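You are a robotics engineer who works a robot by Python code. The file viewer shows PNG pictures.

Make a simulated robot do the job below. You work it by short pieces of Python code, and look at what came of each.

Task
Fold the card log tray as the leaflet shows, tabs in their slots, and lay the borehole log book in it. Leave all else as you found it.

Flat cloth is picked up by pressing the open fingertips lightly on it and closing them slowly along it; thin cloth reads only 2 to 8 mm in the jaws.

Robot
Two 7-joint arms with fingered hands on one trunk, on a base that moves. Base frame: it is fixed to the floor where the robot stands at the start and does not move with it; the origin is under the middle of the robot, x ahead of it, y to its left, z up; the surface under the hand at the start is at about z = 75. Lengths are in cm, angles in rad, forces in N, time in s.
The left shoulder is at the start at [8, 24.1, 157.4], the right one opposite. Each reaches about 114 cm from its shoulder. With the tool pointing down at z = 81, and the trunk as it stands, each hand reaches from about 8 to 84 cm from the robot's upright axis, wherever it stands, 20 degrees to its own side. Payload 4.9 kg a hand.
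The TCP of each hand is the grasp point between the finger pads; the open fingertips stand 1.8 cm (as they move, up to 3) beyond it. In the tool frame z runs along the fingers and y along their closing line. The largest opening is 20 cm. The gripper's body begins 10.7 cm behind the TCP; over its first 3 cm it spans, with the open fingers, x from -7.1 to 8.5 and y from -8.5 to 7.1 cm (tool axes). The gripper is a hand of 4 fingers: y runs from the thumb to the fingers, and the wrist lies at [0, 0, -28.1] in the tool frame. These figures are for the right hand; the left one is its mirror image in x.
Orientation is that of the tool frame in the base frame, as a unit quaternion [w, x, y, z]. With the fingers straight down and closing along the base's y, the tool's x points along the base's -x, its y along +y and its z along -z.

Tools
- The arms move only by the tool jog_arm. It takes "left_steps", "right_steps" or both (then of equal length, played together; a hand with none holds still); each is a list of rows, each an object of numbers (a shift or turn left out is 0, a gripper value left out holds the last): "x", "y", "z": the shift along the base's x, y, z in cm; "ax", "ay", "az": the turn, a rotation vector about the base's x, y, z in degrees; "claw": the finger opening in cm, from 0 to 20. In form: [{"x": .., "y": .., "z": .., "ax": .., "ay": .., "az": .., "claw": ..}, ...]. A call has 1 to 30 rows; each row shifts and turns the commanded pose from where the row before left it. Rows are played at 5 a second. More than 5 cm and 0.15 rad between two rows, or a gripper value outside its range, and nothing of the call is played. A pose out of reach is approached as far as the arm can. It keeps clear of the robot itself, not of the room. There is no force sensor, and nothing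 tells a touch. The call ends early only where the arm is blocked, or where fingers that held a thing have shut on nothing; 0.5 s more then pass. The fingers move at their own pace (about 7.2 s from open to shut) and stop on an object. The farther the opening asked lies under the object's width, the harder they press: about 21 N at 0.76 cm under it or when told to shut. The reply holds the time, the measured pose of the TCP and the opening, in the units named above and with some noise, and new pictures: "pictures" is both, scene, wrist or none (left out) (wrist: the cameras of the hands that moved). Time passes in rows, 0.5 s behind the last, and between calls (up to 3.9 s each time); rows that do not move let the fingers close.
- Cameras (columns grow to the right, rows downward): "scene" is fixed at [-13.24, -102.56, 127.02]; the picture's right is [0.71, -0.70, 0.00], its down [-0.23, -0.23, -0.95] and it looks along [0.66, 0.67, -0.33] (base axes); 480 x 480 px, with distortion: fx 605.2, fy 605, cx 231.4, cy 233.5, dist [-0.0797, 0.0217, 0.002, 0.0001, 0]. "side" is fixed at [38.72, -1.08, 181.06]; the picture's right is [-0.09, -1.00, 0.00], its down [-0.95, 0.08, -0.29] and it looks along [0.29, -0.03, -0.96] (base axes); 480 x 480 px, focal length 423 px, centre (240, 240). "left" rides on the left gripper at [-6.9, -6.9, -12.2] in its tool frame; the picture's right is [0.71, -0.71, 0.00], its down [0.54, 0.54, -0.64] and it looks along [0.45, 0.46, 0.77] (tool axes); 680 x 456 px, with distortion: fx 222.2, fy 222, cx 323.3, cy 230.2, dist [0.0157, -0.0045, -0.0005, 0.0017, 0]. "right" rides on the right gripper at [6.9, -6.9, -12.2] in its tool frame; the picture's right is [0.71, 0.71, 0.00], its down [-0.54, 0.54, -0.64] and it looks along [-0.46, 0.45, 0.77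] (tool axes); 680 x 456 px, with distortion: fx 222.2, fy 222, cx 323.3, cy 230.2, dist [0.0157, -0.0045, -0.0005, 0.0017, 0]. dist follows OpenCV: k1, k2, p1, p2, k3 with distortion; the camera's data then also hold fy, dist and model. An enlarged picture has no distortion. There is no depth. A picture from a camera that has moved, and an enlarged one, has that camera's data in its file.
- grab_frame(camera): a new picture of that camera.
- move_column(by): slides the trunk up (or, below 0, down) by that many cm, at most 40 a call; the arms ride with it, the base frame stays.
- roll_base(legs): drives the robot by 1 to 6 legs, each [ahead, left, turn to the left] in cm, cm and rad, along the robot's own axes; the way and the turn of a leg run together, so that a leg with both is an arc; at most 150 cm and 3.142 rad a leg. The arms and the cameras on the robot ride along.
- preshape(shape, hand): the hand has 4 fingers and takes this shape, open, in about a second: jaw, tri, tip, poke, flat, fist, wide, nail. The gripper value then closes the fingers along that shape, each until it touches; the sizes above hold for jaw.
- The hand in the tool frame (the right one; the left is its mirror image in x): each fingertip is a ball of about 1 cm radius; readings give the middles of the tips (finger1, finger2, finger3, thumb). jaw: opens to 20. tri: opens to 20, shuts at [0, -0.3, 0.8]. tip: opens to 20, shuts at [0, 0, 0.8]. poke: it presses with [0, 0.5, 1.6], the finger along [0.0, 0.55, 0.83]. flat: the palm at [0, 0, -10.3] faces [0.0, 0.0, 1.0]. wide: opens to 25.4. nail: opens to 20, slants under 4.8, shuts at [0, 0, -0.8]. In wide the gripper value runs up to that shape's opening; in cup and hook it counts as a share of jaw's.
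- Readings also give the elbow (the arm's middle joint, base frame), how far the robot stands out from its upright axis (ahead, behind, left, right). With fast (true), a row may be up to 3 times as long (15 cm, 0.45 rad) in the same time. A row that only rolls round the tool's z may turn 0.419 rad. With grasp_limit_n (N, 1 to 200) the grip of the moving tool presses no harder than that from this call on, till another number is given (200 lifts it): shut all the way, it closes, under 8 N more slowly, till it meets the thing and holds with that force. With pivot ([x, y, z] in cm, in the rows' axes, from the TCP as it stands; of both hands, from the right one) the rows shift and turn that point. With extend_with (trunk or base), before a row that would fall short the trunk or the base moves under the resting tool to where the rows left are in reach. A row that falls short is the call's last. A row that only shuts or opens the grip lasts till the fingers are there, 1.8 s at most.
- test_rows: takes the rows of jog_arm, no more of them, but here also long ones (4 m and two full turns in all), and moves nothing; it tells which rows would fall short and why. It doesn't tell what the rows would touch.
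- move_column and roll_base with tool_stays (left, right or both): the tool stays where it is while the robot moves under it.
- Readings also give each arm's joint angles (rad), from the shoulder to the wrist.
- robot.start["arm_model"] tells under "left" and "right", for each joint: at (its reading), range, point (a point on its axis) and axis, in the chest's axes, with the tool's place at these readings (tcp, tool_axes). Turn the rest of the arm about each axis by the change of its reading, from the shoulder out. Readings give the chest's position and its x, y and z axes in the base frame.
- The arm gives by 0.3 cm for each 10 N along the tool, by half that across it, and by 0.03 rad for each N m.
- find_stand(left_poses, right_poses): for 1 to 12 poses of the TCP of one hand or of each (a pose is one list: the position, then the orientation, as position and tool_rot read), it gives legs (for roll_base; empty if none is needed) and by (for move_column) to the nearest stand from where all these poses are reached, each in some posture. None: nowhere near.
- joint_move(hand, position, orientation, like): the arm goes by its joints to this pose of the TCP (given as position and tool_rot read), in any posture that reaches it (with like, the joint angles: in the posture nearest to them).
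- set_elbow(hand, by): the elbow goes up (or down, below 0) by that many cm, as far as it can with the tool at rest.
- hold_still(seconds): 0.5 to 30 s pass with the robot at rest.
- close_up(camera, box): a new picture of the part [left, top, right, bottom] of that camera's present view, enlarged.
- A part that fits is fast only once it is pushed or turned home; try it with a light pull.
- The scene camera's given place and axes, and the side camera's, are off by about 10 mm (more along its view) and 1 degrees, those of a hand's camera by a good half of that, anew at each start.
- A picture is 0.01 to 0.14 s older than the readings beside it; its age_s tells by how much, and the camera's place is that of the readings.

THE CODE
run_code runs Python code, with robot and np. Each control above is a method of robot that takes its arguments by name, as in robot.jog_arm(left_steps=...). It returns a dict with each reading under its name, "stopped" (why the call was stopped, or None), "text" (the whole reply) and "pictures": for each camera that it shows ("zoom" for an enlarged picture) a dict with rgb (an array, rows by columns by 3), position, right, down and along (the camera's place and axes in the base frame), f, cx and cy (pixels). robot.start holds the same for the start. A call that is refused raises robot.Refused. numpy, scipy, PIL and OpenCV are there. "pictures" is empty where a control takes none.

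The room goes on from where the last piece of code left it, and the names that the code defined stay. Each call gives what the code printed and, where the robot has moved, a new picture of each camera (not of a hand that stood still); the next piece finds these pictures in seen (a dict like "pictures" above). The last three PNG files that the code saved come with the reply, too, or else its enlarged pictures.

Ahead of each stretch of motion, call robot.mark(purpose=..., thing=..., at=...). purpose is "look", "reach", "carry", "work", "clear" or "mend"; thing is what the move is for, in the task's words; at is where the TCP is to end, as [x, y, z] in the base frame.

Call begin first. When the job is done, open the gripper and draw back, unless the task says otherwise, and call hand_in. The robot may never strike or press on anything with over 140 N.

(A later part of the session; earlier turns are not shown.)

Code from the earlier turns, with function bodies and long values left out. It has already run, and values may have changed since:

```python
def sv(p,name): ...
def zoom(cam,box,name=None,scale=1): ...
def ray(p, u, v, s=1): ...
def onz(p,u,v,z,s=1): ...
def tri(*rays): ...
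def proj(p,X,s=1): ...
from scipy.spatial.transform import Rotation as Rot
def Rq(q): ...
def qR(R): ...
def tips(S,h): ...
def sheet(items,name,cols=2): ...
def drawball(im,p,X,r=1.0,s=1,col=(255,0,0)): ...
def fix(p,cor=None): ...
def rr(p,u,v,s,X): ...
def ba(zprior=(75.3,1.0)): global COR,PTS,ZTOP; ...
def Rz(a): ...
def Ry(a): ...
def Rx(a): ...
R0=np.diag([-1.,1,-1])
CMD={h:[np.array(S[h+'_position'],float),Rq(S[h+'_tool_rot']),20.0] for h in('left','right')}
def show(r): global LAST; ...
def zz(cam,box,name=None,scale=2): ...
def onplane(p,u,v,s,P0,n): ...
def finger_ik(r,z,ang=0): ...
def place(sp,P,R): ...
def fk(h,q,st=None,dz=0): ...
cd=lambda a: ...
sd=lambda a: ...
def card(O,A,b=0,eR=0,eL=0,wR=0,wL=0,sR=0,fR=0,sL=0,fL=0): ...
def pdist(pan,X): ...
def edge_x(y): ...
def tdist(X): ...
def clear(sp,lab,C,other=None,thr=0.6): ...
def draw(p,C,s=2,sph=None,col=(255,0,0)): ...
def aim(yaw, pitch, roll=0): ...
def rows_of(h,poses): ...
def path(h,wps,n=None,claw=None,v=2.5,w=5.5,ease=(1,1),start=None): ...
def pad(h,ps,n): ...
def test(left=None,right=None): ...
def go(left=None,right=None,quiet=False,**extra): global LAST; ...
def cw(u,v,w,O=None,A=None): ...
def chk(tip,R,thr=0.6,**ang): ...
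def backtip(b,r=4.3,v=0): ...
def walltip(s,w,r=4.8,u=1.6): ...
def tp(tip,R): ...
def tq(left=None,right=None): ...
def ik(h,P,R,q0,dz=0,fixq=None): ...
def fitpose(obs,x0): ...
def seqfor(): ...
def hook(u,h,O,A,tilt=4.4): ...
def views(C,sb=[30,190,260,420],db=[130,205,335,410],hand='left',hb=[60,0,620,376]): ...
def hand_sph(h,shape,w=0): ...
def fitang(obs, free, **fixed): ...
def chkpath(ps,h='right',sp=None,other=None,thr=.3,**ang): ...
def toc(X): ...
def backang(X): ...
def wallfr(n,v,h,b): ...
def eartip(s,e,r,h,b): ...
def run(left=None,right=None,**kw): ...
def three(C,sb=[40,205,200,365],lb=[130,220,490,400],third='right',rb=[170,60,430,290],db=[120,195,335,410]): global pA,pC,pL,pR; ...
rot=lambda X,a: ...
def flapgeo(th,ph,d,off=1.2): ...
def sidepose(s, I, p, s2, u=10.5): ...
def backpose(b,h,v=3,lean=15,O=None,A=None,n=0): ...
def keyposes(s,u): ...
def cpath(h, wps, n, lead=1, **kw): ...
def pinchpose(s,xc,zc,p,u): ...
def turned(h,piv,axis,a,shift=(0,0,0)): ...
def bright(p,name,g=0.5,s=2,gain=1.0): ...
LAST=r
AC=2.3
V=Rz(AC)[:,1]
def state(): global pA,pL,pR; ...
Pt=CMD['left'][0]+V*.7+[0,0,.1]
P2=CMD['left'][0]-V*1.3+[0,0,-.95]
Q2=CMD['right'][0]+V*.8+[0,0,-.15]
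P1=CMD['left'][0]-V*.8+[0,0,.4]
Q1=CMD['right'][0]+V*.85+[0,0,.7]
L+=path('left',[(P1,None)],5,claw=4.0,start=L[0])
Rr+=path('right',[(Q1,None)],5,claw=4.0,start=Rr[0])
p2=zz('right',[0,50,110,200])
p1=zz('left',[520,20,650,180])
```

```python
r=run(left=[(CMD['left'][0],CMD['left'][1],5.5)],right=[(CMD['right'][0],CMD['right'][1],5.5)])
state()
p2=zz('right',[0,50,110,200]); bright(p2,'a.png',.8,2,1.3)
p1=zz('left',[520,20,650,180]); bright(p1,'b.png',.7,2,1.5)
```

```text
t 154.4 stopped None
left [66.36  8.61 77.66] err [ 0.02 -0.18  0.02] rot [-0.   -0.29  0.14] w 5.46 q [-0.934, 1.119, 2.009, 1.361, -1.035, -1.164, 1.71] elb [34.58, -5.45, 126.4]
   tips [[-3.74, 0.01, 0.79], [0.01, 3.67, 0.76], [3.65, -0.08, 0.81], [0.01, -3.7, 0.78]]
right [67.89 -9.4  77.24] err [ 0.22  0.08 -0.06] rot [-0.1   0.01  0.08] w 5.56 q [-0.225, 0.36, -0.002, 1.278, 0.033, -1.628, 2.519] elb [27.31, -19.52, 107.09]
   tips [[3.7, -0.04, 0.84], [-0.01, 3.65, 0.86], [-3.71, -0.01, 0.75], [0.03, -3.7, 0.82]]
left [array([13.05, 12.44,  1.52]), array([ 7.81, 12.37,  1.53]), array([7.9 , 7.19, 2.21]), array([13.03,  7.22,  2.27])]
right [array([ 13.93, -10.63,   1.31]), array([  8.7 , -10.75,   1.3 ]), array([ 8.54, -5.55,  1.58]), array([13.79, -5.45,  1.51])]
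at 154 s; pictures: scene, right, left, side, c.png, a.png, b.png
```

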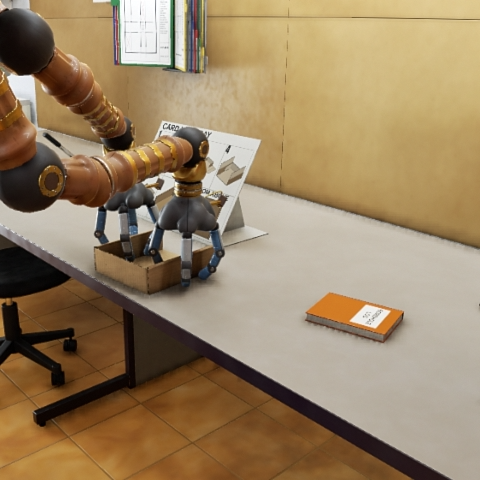

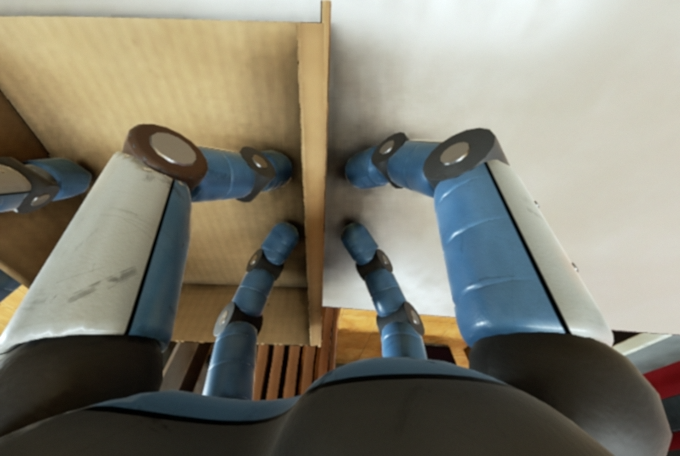

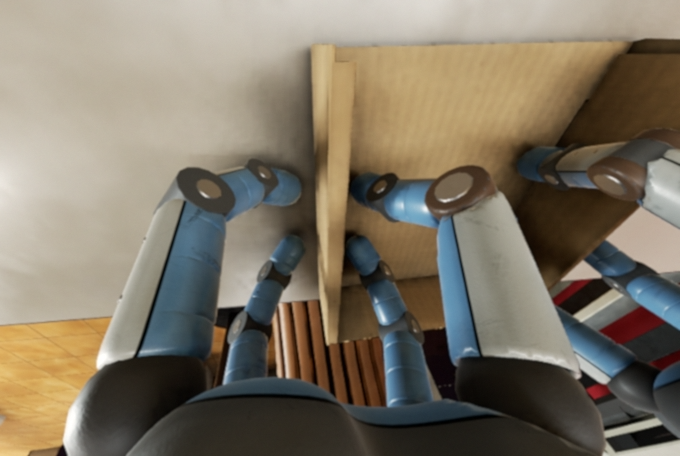

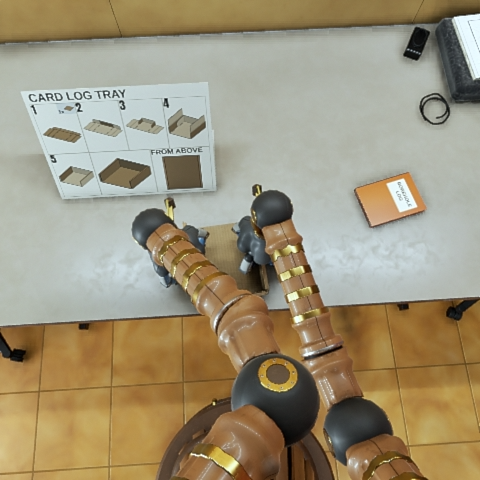

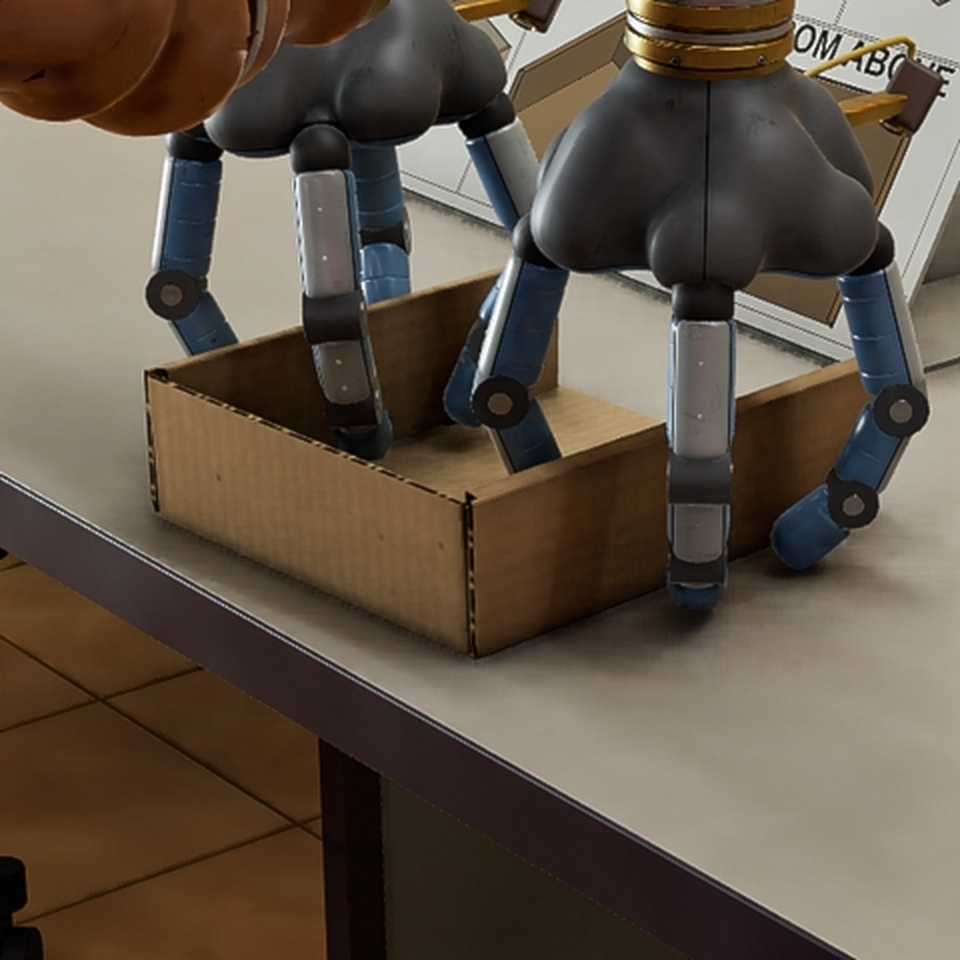

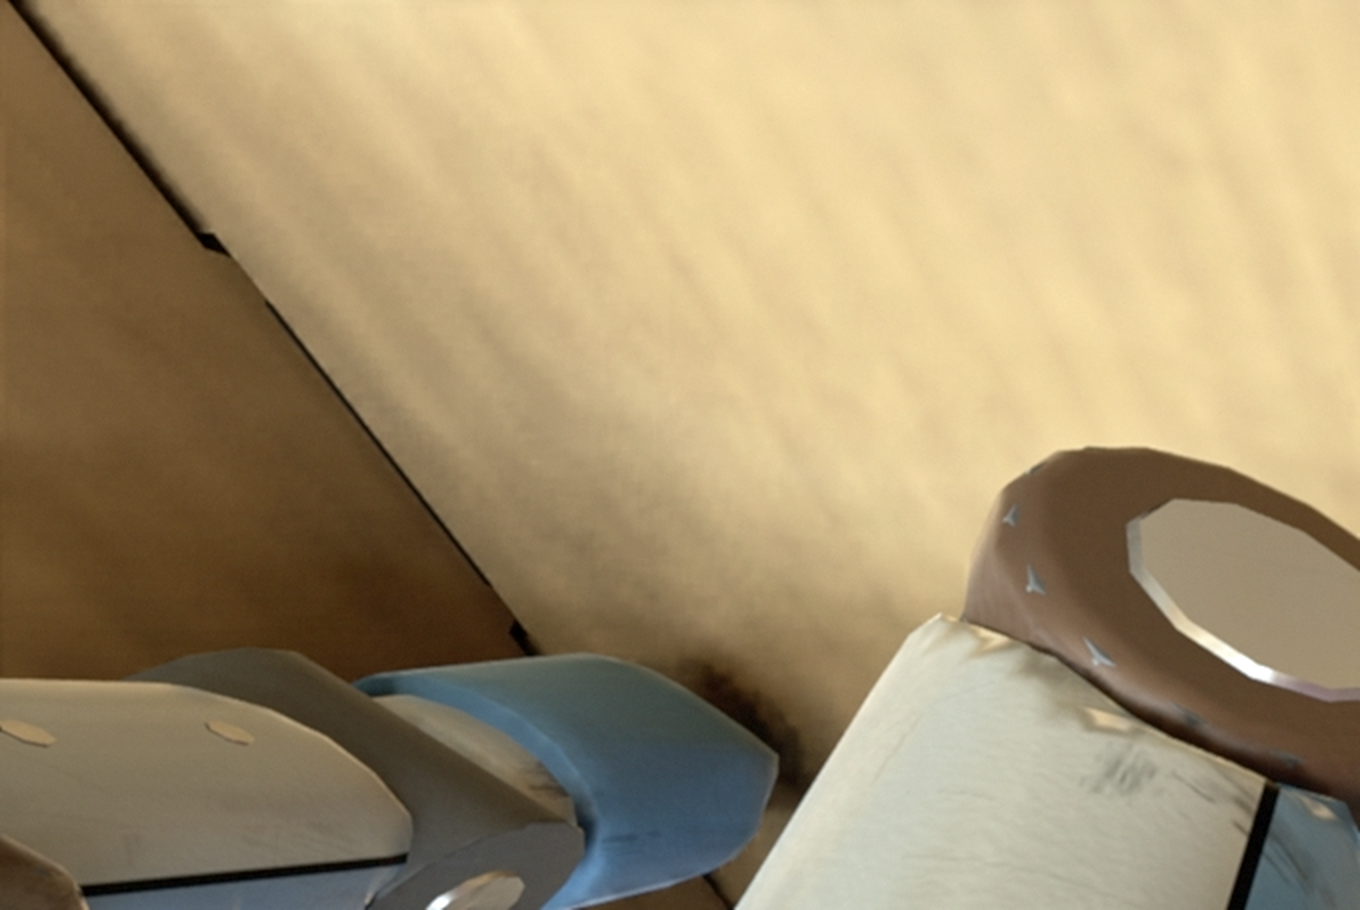

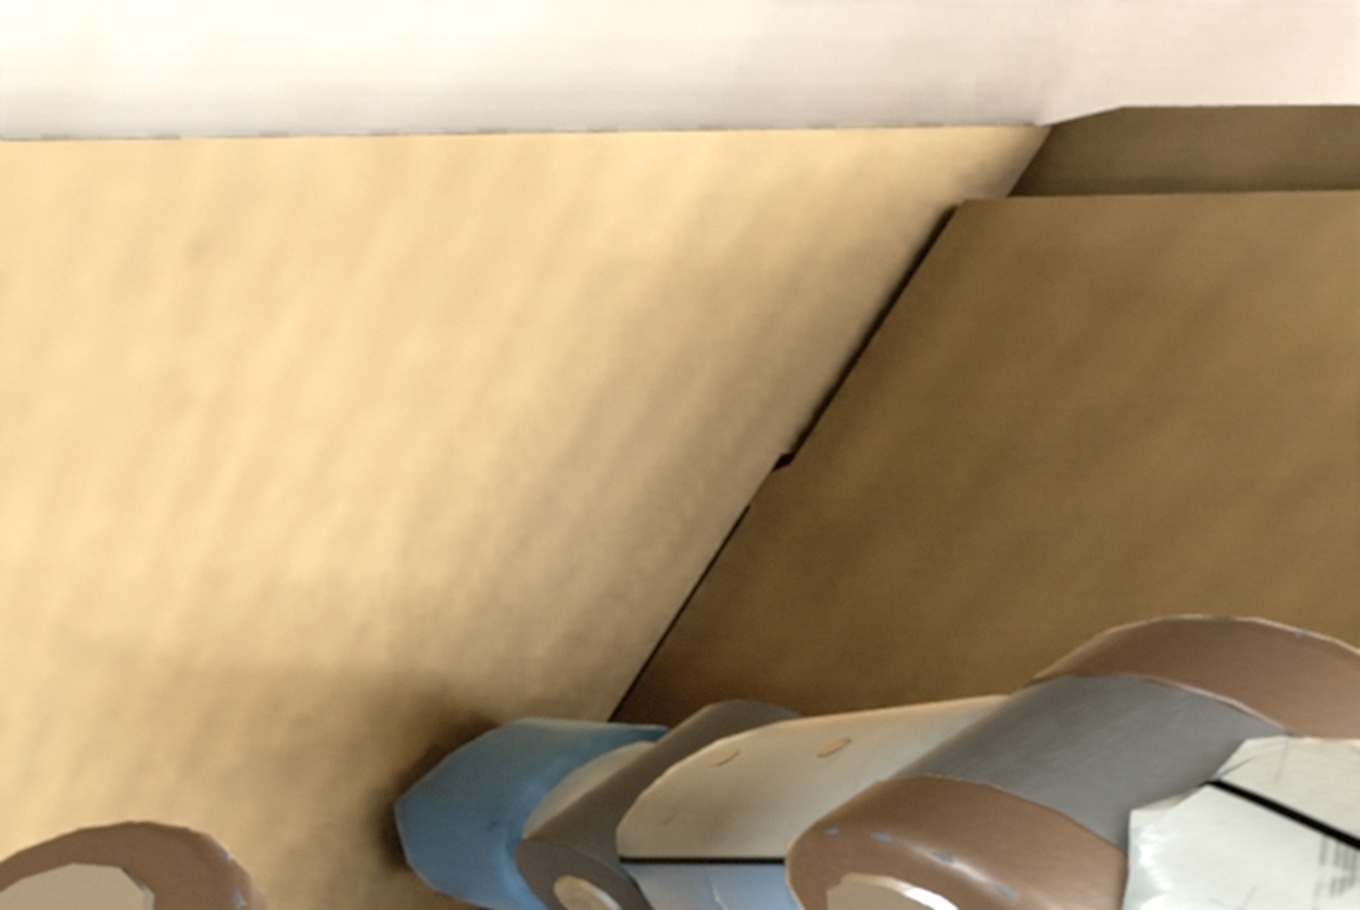

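```python
BK=np.array([PTS['bk%d'%i] for i in range(4)]); BC=BK.mean(0); print(BK,BC)
RB=Rz(12.7+135)@R0
def quat(R):
    x,y,z,w=Rot.from_matrix(R).as_quat(); return [float(w),float(x),float(y),float(z)]
G=np.array([BC[0],BC[1],76.95])
RT=Rz(2.3+225)@R0; PT=cw(10.2,.9,2.3)
print(robot.find_stand(right_poses=[[*map(float,G),*quat(RB)],[*map(float,PT),*quat(RT)]])['text'])
for dz in(0,-4,-6,-8,-10,-12):
    q,e,el=ik('right',G,RB,np.array(LAST['right_joint angles']),dz=dz); print(dz,q,e,el)
print(robot.start['left_position'],robot.start['left_tool_rot'],robot.start['left_joint angles'],robot.start['right_position'])
C=card(cw(0,.9,0),AC,b=88,eR=90,eL=90,wR=90,wL=90,sR=90,fR=90,sL=90,fL=90)
for w in(16.4,17.5,18.5,20):
    sp,lab=hand_sph('right','jaw',w); print(w,clear(place(sp,PT,RT),lab,C,None,1.0))
```

```text
[[ 83.4  -37.12  76.75]
 [ 86.93 -52.6   76.72]
 [ 75.75 -55.14  76.71]
 [ 72.22 -39.62  76.67]] [ 79.57 -46.12  76.71]
legs: [[22.5, 0.0, 0.0]]
by: 0.0
0 [ 0.3   0.86 -0.02  0.4   0.02 -1.26  1.84] 0.0009319768132626788 [ 43.16 -35.01 121.48]
-4 [ 0.3   0.78 -0.01  0.66  0.01 -1.44  1.84] 0.00030007642255621694 [ 40.94 -34.35 114.49]
-6 [ 0.3   0.76 -0.01  0.74  0.01 -1.5   1.84] 0.000229977126469725 [ 40.45 -34.18 111.88]
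-8 [ 0.3   0.75 -0.01  0.81  0.01 -1.56  1.84] 0.00018743617021964483 [ 40.14 -34.08 109.5 ]
-10 [ 0.3   0.75 -0.01  0.87  0.01 -1.62  1.84] 0.0001591003659552956 [ 39.97 -34.02 107.3 ]
-12 [ 0.3   0.74 -0.01  0.92  0.   -1.67  1.84] 0.00013922226843824517 [ 39.91 -34.   105.23]
[53.78, 46.0, 98.29] [-0.001, 0.0, 1.0, 0.0] [-0.653, 0.644, 1.58, 1.829, -0.658, -1.77, 0.49] [55.79, -38.46, 98.46]
16.4 ['base/f0.2:0.98', 'base/f1.2:0.98', 'base/f2.2:0.98', 'base/f3.2:1.00', 'base/tip0:0.20', 'base/tip1:0.20', 'base/tip2:0.20', 'base/tip3:0.20', 'earR/f2.1:0.75', 'earR/f2.2:0.74', 'wallR/f1.2:0.99', 'wallR/f2.2:0.99', 'stripR/f1.1:0.38', 'stripR/f2.1:0.38', 'flapR/f1.1:0.37', 'flapR/f1.2:0.36', 'flapR/f2.1:0.37', 'flapR/f2.2:0.36', 'flapR/tip1:0.96', 'flapR/tip2:0.96', 'earL/f3.1:0.92', 'earL/f3.2:0.99', 'wallL/f0.2:0.99', 'stripL/f0.1:0.38', 'stripL/f3.1:0.48', 'flapL/f0.1:0.37', 'flapL/f0.2:0.36', 'flapL/f3.1:0.48', 'flapL/f3.2:0.61', 'flapL/tip0:0.96', 'flapL/tip3:0.96', 'table/tip0:0.50', 'table/tip1:0.50', 'table/tip2:0.50', 'table/tip3:0.50']
17.5 ['base/f0.2:0.99', 'base/f1.2:0.99', 'base/f2.2:0.99', 'base/f3.2:1.00', 'base/tip0:0.20', 'base/tip1:0.20', 'base/tip2:0.20', 'base/tip3:0.20', 'earR/f2.1:0.58', 'earR/f2.2:0.52', 'earR/tip2:0.96', 'wallR/f1.1:0.83', 'wallR/f1.2:0.77', 'wallR/f2.1:0.83', 'wallR/f2.2:0.77', 'stripR/f1.1:0.26', 'stripR/f2.1:0.26', 'flapR/f1.1:0.20', 'flapR/f1.2:0.14', 'flapR/f2.1:0.20', 'flapR/f2.2:0.14', 'flapR/tip1:0.58', 'flapR/tip2:0.58', 'tab1R/tip2:0.83', 'tab2R/tip1:0.83', 'earL/f3.1:0.70', 'earL/f3.2:0.70', 'earL/tip3:0.96', 'wallL/f0.1:0.83', 'wallL/f0.2:0.77', 'wallL/f3.1:0.95', 'wallL/f3.2:0.95', 'stripL/f0.1:0.26', 'stripL/f3.1:0.33', 'flapL/f0.1:0.20', 'flapL/f0.2:0.14', 'flapL/f3.1:0.32', 'flapL/f3.2:0.32', 'flapL/tip0:0.58', 'flapL/tip3:0.58',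 'tab1L/tip3:0.83', 'tab2L/tip0:0.83', 'table/tip0:0.50', 'table/tip1:0.50', 'table/tip2:0.50', 'table/tip3:0.50']
18.5 ['base/f0.2:1.00', 'base/f1.2:1.00', 'base/f2.2:1.00', 'base/f3.2:1.00', 'base/tip0:0.20', 'base/tip1:0.20', 'base/tip2:0.20', 'base/tip3:0.20', 'earR/f2.1:0.43', 'earR/f2.2:0.31', 'earR/tip2:0.60', 'wallR/f1.1:0.68', 'wallR/f1.2:0.56', 'wallR/f2.1:0.68', 'wallR/f2.2:0.56', 'wallR/tip1:0.85', 'wallR/tip2:0.85', 'stripR/f1.1:0.18', 'stripR/f2.1:0.18', 'flapR/f1.1:0.05', 'flapR/f1.2:-0.07', 'flapR/f2.1:0.05', 'flapR/f2.2:-0.07', 'flapR/tip1:0.22', 'flapR/tip2:0.22', 'tab1R/tip2:0.57', 'tab2R/tip1:0.55', 'earL/f3.1:0.51', 'earL/f3.2:0.43', 'earL/tip3:0.60', 'wallL/f0.1:0.68', 'wallL/f0.2:0.56', 'wallL/f3.1:0.76', 'wallL/f3.2:0.68', 'wallL/tip0:0.85', 'wallL/tip3:0.85', 'stripL/f0.1:0.18', 'stripL/f3.1:0.22', 'flapL/f0.1:0.05', 'flapL/f0.2:-0.07', 'flapL/f3.1:0.13', 'flapL/f3.2:0.05', 'flapL/tip0:0.22', 'flapL/tip3:0.22', 'tab1L/tip3:0.57', 'tab2L/tip0:0.55', 'table/tip0:0.50', 'table/tip1:0.50', 'table/tip2:0.50', 'table/tip3:0.50']
20 ['base/f0.2:1.00', 'base/f1.2:1.00', 'base/f2.2:1.00', 'base/f3.2:1.00', 'base/tip0:0.20', 'base/tip1:0.20', 'base/tip2:0.20', 'base/tip3:0.20', 'earR/f2.1:0.27', 'earR/f2.2:0.00', 'earR/tip2:0.07', 'wallR/f1.1:0.52', 'wallR/f1.2:0.25', 'wallR/f2.1:0.52', 'wallR/f2.2:0.25', 'wallR/tip1:0.32', 'wallR/tip2:0.32', 'stripR/f1.1:0.15', 'stripR/f1.2:0.85', 'stripR/f2.1:0.15', 'stripR/f2.2:0.85', 'flapR/f1.1:-0.11', 'flapR/f1.2:-0.38', 'flapR/f2.1:-0.11', 'flapR/f2.2:-0.38', 'flapR/tip1:-0.31', 'flapR/tip2:-0.31', 'tab1R/f2.2:0.99', 'tab1R/tip2:0.41', 'tab2R/f1.2:0.96', 'tab2R/tip1:0.36', 'earL/f3.1:0.28', 'earL/f3.2:0.03', 'earL/tip3:0.07', 'wallL/f0.1:0.52', 'wallL/f0.2:0.25', 'wallL/f3.1:0.53', 'wallL/f3.2:0.28', 'wallL/tip0:0.32',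 'wallL/tip3:0.32', 'stripL/f0.1:0.15', 'stripL/f0.2:0.85', 'stripL/f3.1:0.15', 'stripL/f3.2:0.87', 'flapL/f0.1:-0.11', 'flapL/f0.2:-0.38', 'flapL/f3.1:-0.10', 'flapL/f3.2:-0.35', 'flapL/tip0:-0.31', 'flapL/tip3:-0.31', 'tab1L/f3.2:0.99', 'tab1L/tip3:0.41', 'tab2L/f0.2:0.96', 'tab2L/tip0:0.36', 'table/tip0:0.50', 'table/tip1:0.50', 'table/tip2:0.50', 'table/tip3:0.50']
at 154 s; pictures: scene, side
```

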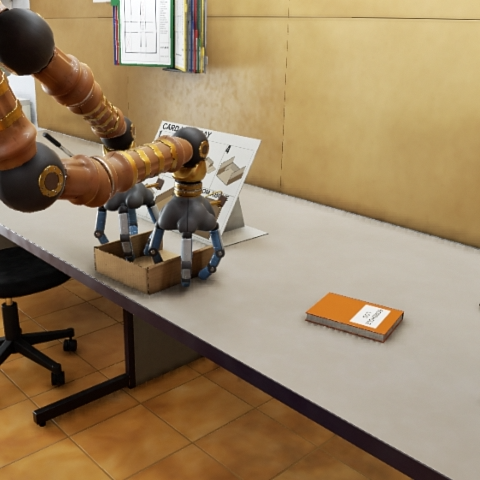

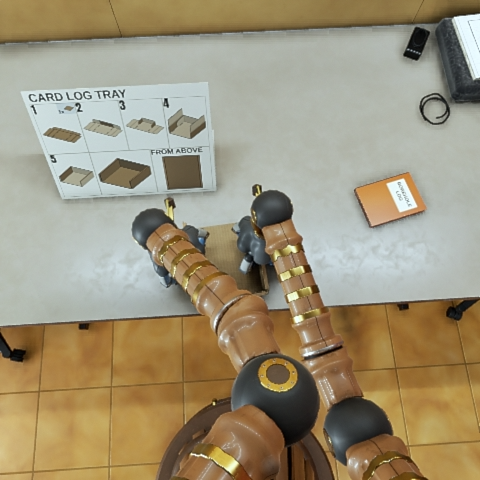

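```python
PL,RL,_=CMD['left']; PR,RR,_=CMD['right']
Lp=path('left',[(PL+[0,.4,6.8],RL),(PL+[-2,5,13],RL),(np.array([55,36,99.]),Rz(20)@R0)],n=20)
Rp=path('right',[(PR+[0,0,7],RR),(PR+[1.2,-4,10.5],RR),(G+[0,0,11],RB)],n=24,claw=20)
print(tq(left=Lp,right=Rp)['text'])
print(tq(left=Lp,right=Rp+path('right',[(G,RB)],5,start=Rp[-1]))['text'])
```

```text
every row is in reach
left fingertips at the last pose, as now bent (base frame): [[58.5, 37.2, 98.2], [53.8, 39.4, 98.1], [51.6, 34.7, 98.1], [56.3, 32.5, 98.2]]
right fingertips at the last pose, as now bent (base frame): [[82.8, -48.1, 87.1], [77.7, -49.4, 87.1], [76.5, -44.3, 87.1], [81.6, -43.1, 87.1]]
every row is in reach
left fingertips at the last pose, as now bent (base frame): [[58.5, 37.2, 98.2], [53.8, 39.4, 98.1], [51.6, 34.7, 98.1], [56.3, 32.5, 98.2]]
right fingertips at the last pose, as now bent (base frame): [[82.8, -48.1, 76.1], [77.7, -49.4, 76.1], [76.5, -44.3, 76.1], [81.6, -43.1, 76.1]]
at 154 s; pictures: scene, side
```

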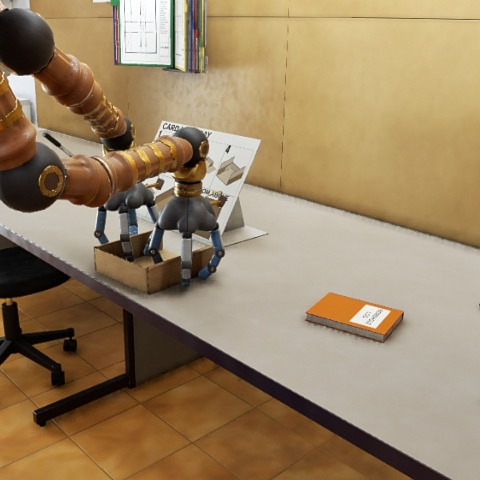

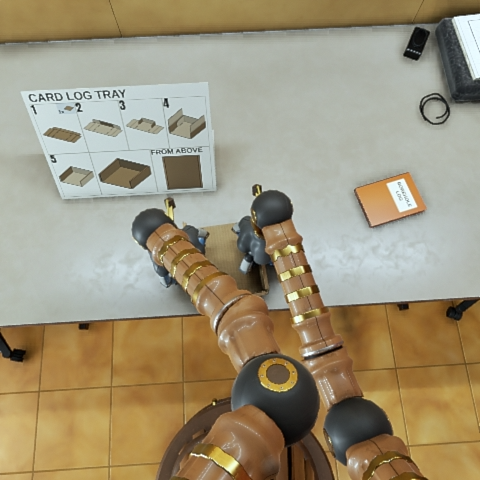

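```python
Rp=path('right',[(PR+[0,0,7],RR),(PR+[1.0,-4,10],RR),(G+[-1.2,3.5,8.5],RB),(G+[0,0,4.5],RB)],n=27,claw=20)
Rp=[(p[0],p[1],None if i<2 else 20) for i,p in enumerate(Rp)]
Lp=pad('left',Lp,27); bad=[]
for i,(a,b) in enumerate(zip(Lp,Rp)):
    sl,ll=hand_sph('left','jaw',5.5); sl=place(sl,a[0],a[1]); sp,lab=hand_sph('right','jaw',min(20,5.5+.56*max(0,i-1)))
    bad+=[(i,x) for x in clear(place(sp,b[0],b[1]),lab,C,sl,0.25)+clear(sl,ll,C,None,.25)]
print(bad); assert not bad
robot.mark(purpose='reach',thing='borehole log book',at=[float(x) for x in G])
r=run(left=Lp,right=Rp)
pR=zz('right',[0,0,680,456],'a.png'); pC=zz('side',[175,205,290,320],'b.png'); pA=zz('scene',[80,200,230,310],'c.png')
```

```text
[]
t 161.0 stopped None
left [55.12 35.88 98.94] err [ 0.12 -0.12 -0.06] rot [0.   0.   0.28] w 5.46 q [-0.808, 1.152, 1.78, 2.042, -1.1, -1.587, 0.649] elb [39.16, -2.18, 128.52]
   tips [[-3.74, 0.01, 0.79], [0.01, 3.67, 0.76], [3.65, -0.08, 0.81], [0.01, -3.7, 0.78]]
right [ 79.66 -46.15  81.36] err [ 0.09 -0.03 -0.09] rot [ 0.19 -0.17 -0.11] w 19.89 q [0.276, 0.756, 0.061, 0.73, -0.04, -1.477, 1.819] elb [40.43, -33.38, 117.78]
   tips [[10.87, 0.02, 0.81], [0.07, 10.95, 0.78], [-10.94, -0.03, 0.76], [0.01, -11.07, 0.77]]
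at 161 s; pictures: scene, right, left, side, a.png, b.png, c.png
```

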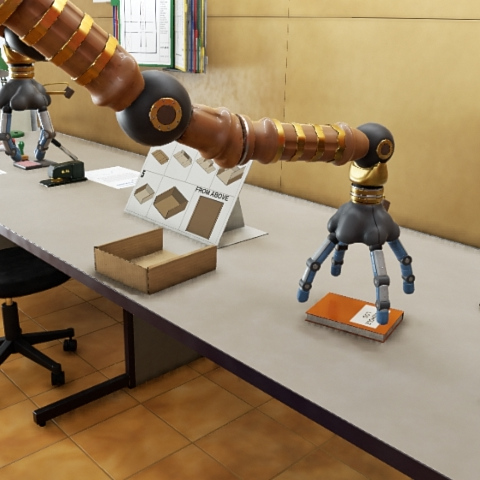

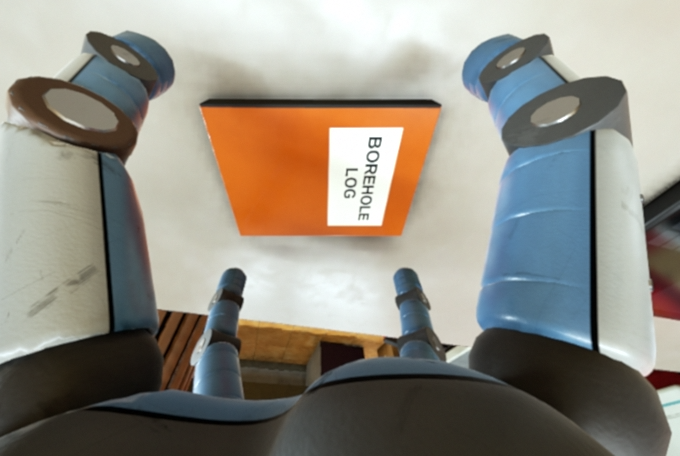

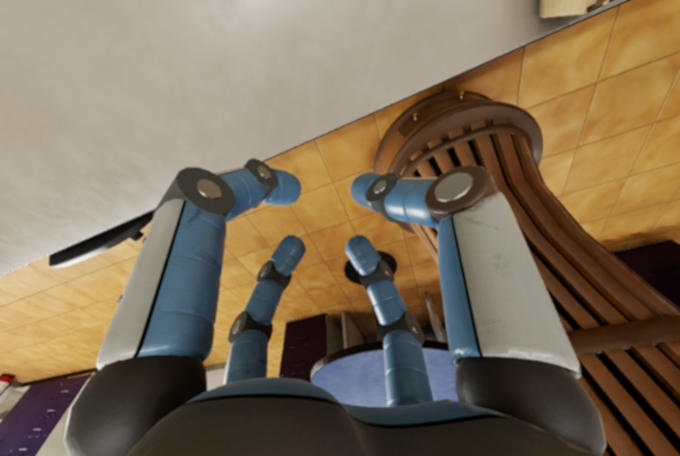

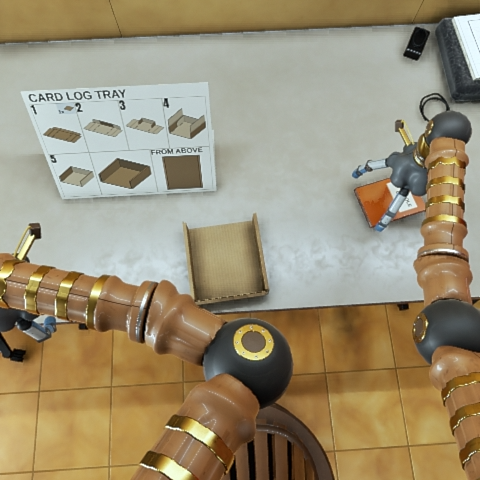

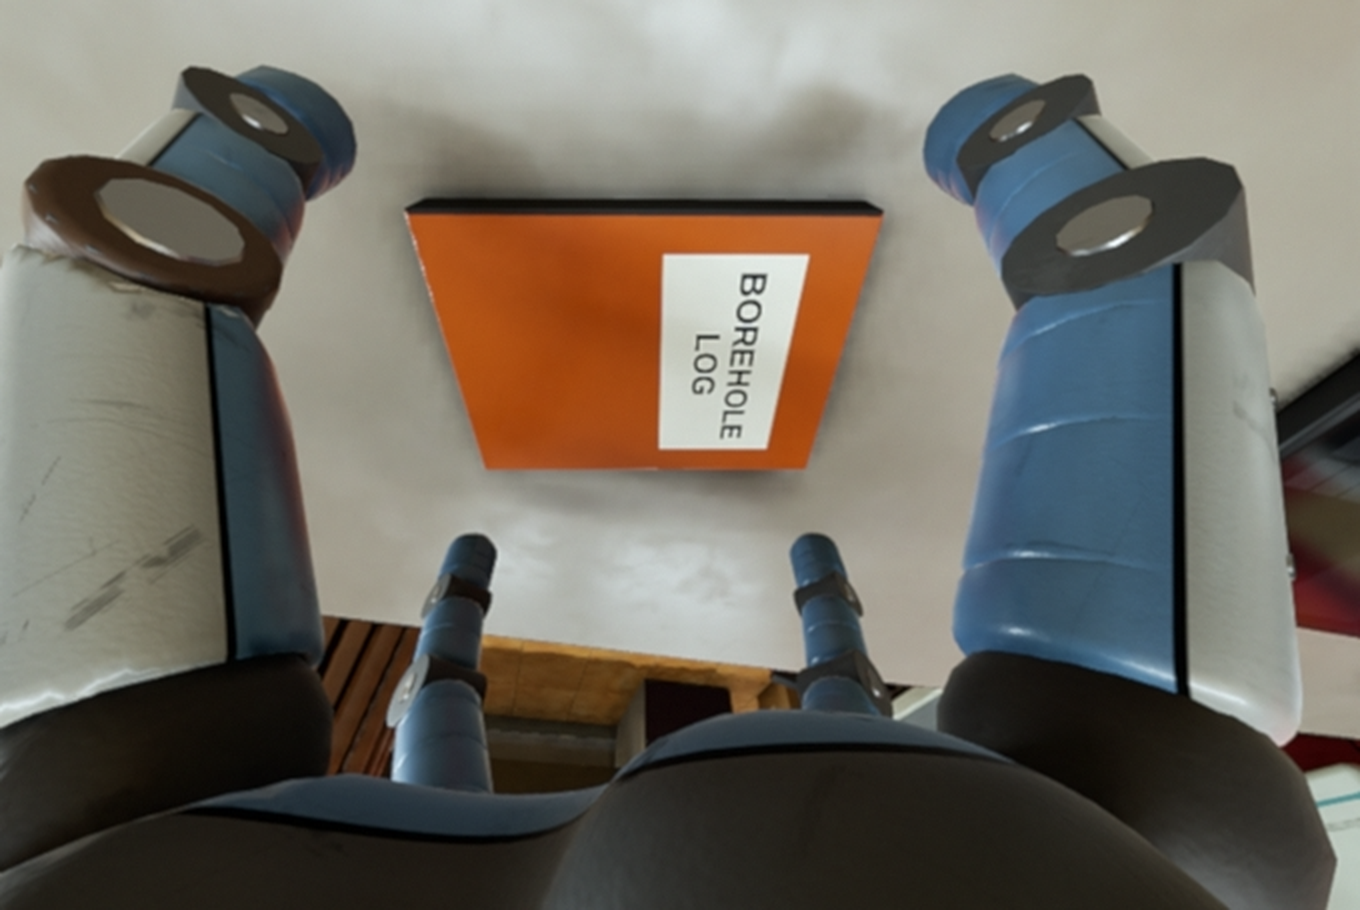

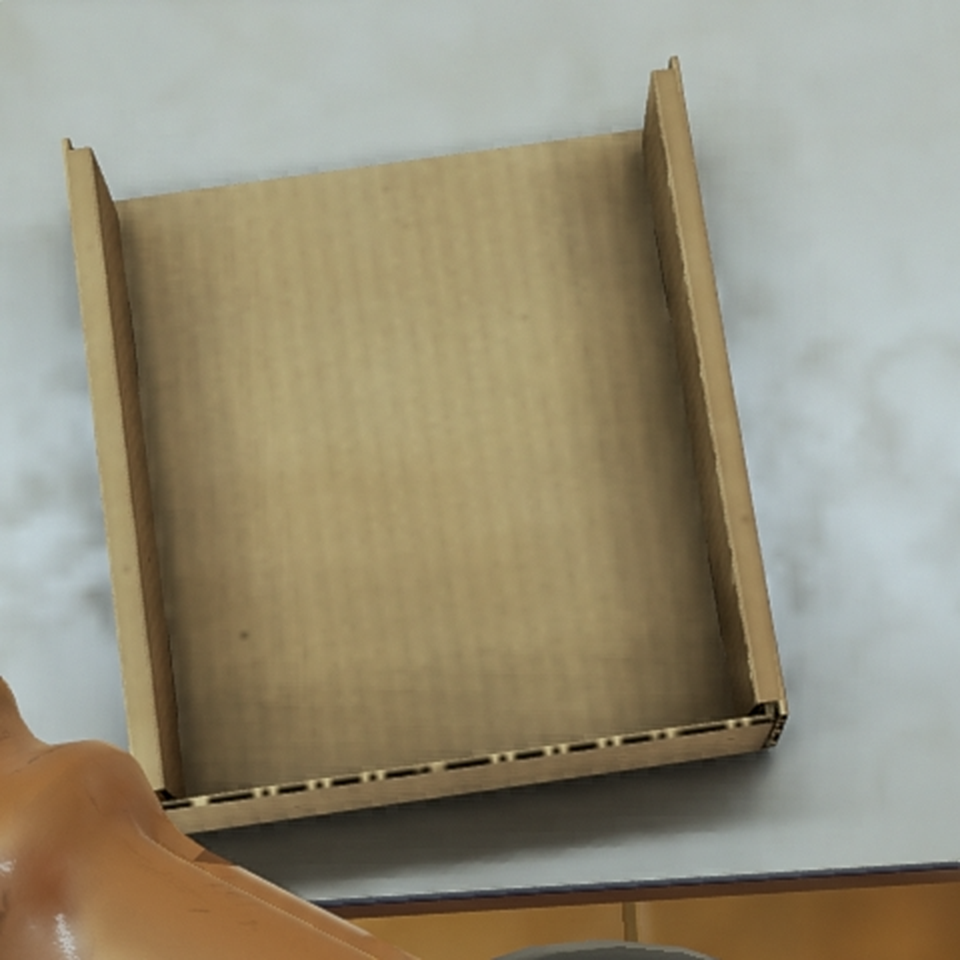

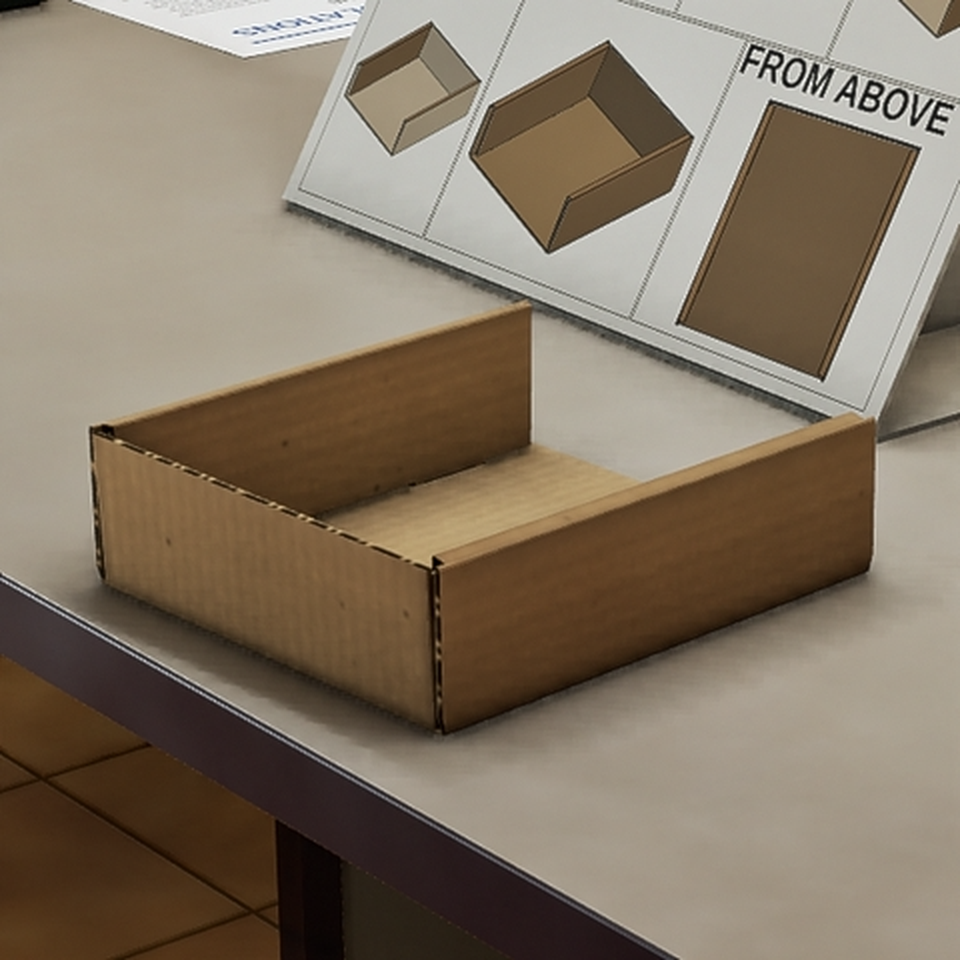

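```python
q=fix(pR); B2=np.array([onz(q,a,b,76.72,2) for a,b in((404,209),(884,212),(806,468),(486,469))]); print(B2,B2.mean(0))
d=(B2[0]-B2[1])+(B2[3]-B2[2]); print('long',np.degrees(np.arctan2(d[1],d[0])),np.linalg.norm(d)/2); d=(B2[0]-B2[3])+(B2[1]-B2[2]); print('short',np.degrees(np.arctan2(d[1],d[0])),np.linalg.norm(d)/2)
T=tips(LAST,'right'); print(T, proj(q,T,2))
q=fix(pC); TI=np.array([onz(q,a,b,81.15,2) for a,b in((92,149),(651,71),(757,702),(167,789))]); print(TI,[toc(x) for x in TI])
TF=np.array([onz(q,a,b,75.4,2) for a,b in((121,222),(643,150),(733,712),(184,790))]); print([toc(x) for x in TF])
print([toc(onz(q,a,b,75.3,2)) for a,b in((116,203),(642,129))])
```

```text
[[ 83.11 -37.45  76.72]
 [ 86.61 -53.    76.72]
 [ 75.52 -55.55  76.72]
 [ 71.97 -40.02  76.72]] [ 79.3  -46.5   76.72]
long 102.78546807866292 15.936338230201512
short 12.94772803910446 11.408421245276877
[[ 88.83 -51.99  80.56]
 [ 73.85 -55.43  80.53]
 [ 70.44 -40.26  80.59]
 [ 85.6  -36.81  80.64]] [[965.88 132.8 ]
 [810.6  549.34]
 [468.05 551.35]
 [287.96 116.88]]
[[75.77  8.69 81.15]
 [76.81 -8.42 81.15]
 [57.16 -9.56 81.15]
 [56.14  7.53 81.15]] [array([19.82,  9.62,  6.15]), array([20.17, -7.51,  6.15]), array([ 0.49, -7.87,  6.15]), array([0.16, 9.25, 6.15])]
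[array([19.4 ,  9.42,  0.4 ]), array([19.7 , -7.38,  0.4 ]), array([ 1.33, -7.61,  0.4 ]), array([1.1 , 9.21, 0.4 ])]
[array([20.09,  9.53,  0.3 ]), array([20.44, -7.45,  0.3 ])]
at 161 s; pictures: none, as the robot has not moved
```

```python
G=np.array([79.45,-46.22,77.0]); RB=Rz(12.85+135)@R0
r=run(right=path('right',[(G,RB)],5)+[(G,RB,12),(G,RB,12),(G,RB,12)])
print(tips(LAST,'right'))
pR=zz('right',[0,0,680,456],'a.png'); pA=zz('scene',[285,220,425,360],'b.png')
```

```text
t 164.2 stopped None
left [55.11 35.87 98.94] err [ 0.11 -0.13 -0.06] rot [0.   0.   0.28] w 5.46 q [-0.806, 1.152, 1.78, 2.042, -1.1, -1.587, 0.649] elb [39.16, -2.18, 128.52]
   tips [[-3.74, 0.01, 0.79], [0.01, 3.67, 0.76], [3.65, -0.08, 0.81], [0.01, -3.7, 0.78]]
right [ 79.55 -46.57  77.09] err [ 0.1  -0.35  0.09] rot [ 0.    0.   -0.12] w 15.75 q [0.286, 0.827, 0.063, 0.482, -0.047, -1.304, 1.819] elb [42.25, -34.47, 120.2]
   tips [[8.61, -0.56, 0.99], [-0.48, 8.63, 0.98], [-8.4, 0.57, 0.87], [0.07, -9.17, 1.01]]
[[ 87.13 -50.69  76.1 ]
 [ 74.54 -53.61  76.11]
 [ 72.14 -42.57  76.22]
 [ 84.5  -38.85  76.08]]
at 164 s; pictures: scene, right, side, a.png, b.png
```

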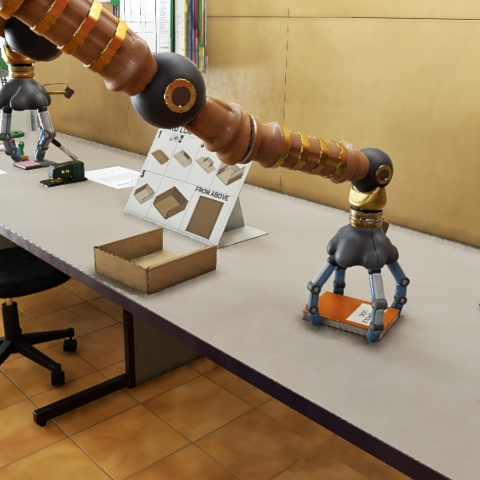

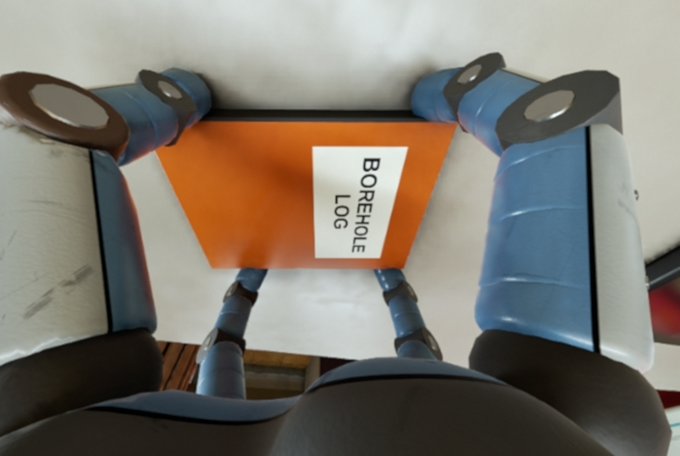

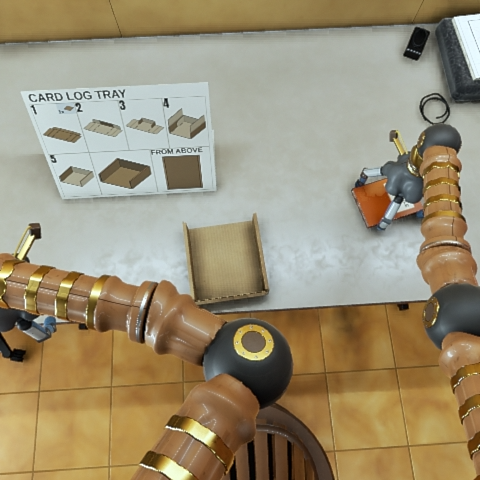

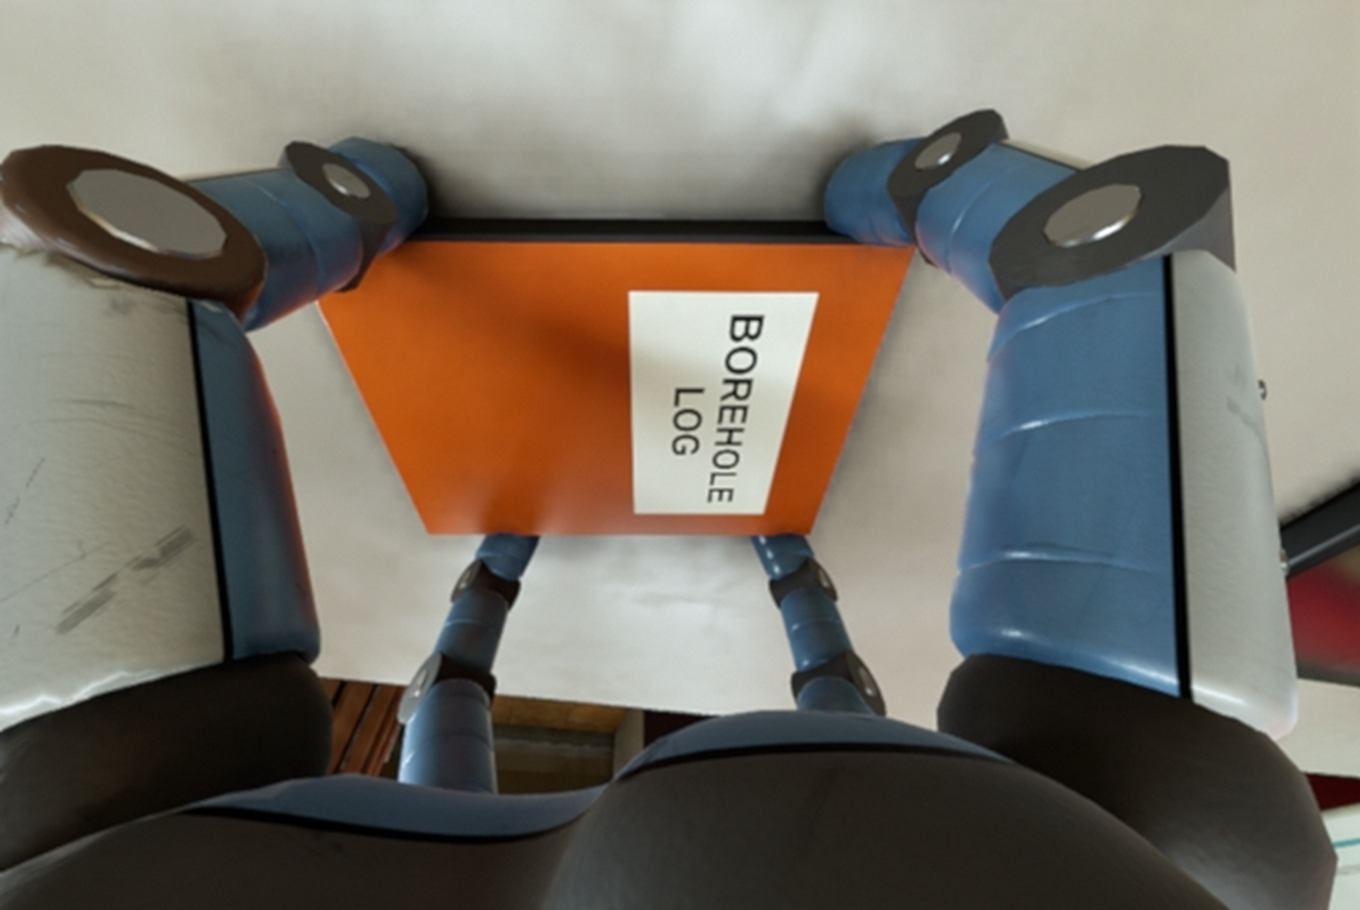

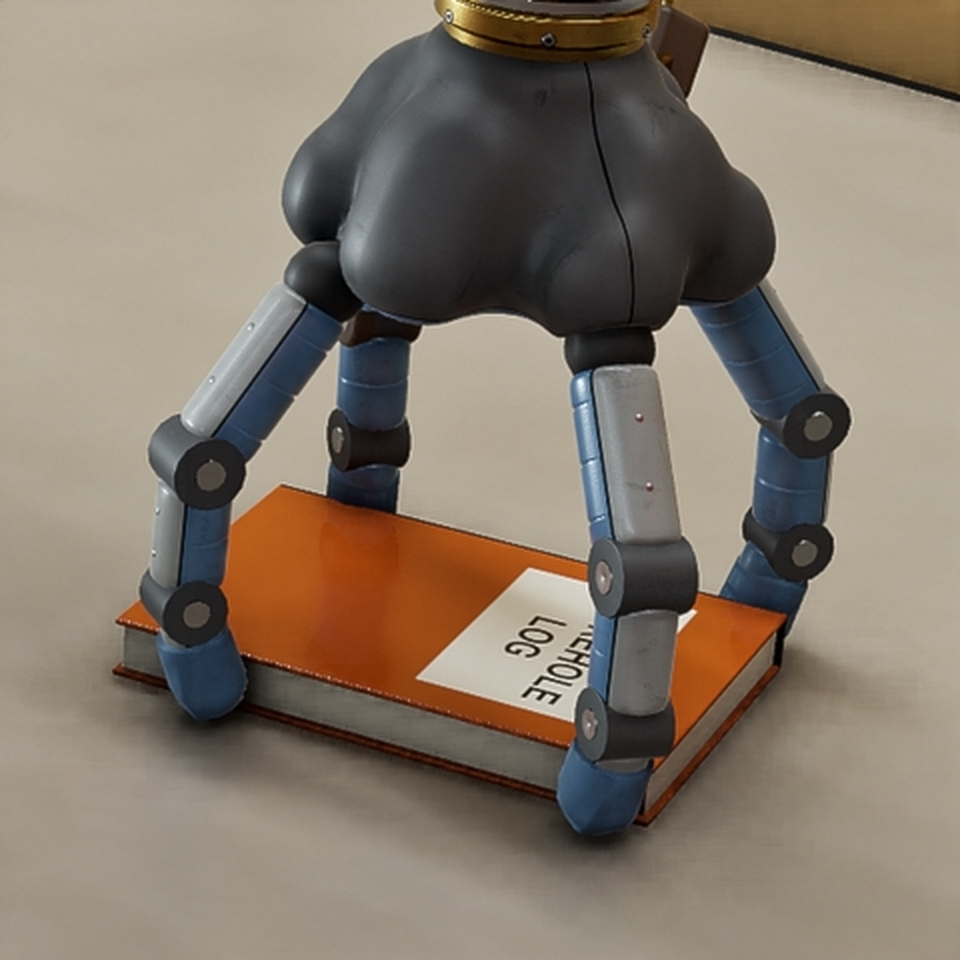

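```python
OC=cw(0.25,0.72,0); AC=3.35
RT=Rz(AC+225)@R0; PT=cw(10.3,0,2.3)
robot.mark(purpose='carry',thing='borehole log book',at=[float(x) for x in PT])
r=run(right=path('right',[(G+[0,0,2.0],RB)],4))
pA=zz('scene',[285,220,425,360],'b.png'); pR=zz('right',[0,0,680,456],'a.png')
```

```text
t 165.5 stopped None
left [55.14 35.87 98.94] err [ 0.14 -0.13 -0.06] rot [0.   0.   0.28] w 5.46 q [-0.806, 1.152, 1.78, 2.044, -1.1, -1.587, 0.648] elb [39.16, -2.18, 128.52]
   tips [[-3.74, 0.01, 0.79], [0.01, 3.67, 0.76], [3.65, -0.08, 0.81], [0.01, -3.7, 0.78]]
right [ 79.47 -46.29  78.96] err [ 0.02 -0.07 -0.04] rot [ 0.    0.   -0.12] w 15.84 q [0.279, 0.778, 0.065, 0.628, -0.045, -1.4, 1.817] elb [40.86, -33.9, 118.07]
   tips [[8.57, -0.51, 0.82], [-0.48, 8.63, 0.98], [-8.52, 0.44, 0.88], [-0.06, -9.24, 1.03]]
at 165 s; pictures: scene, right, side, b.png, a.png
```

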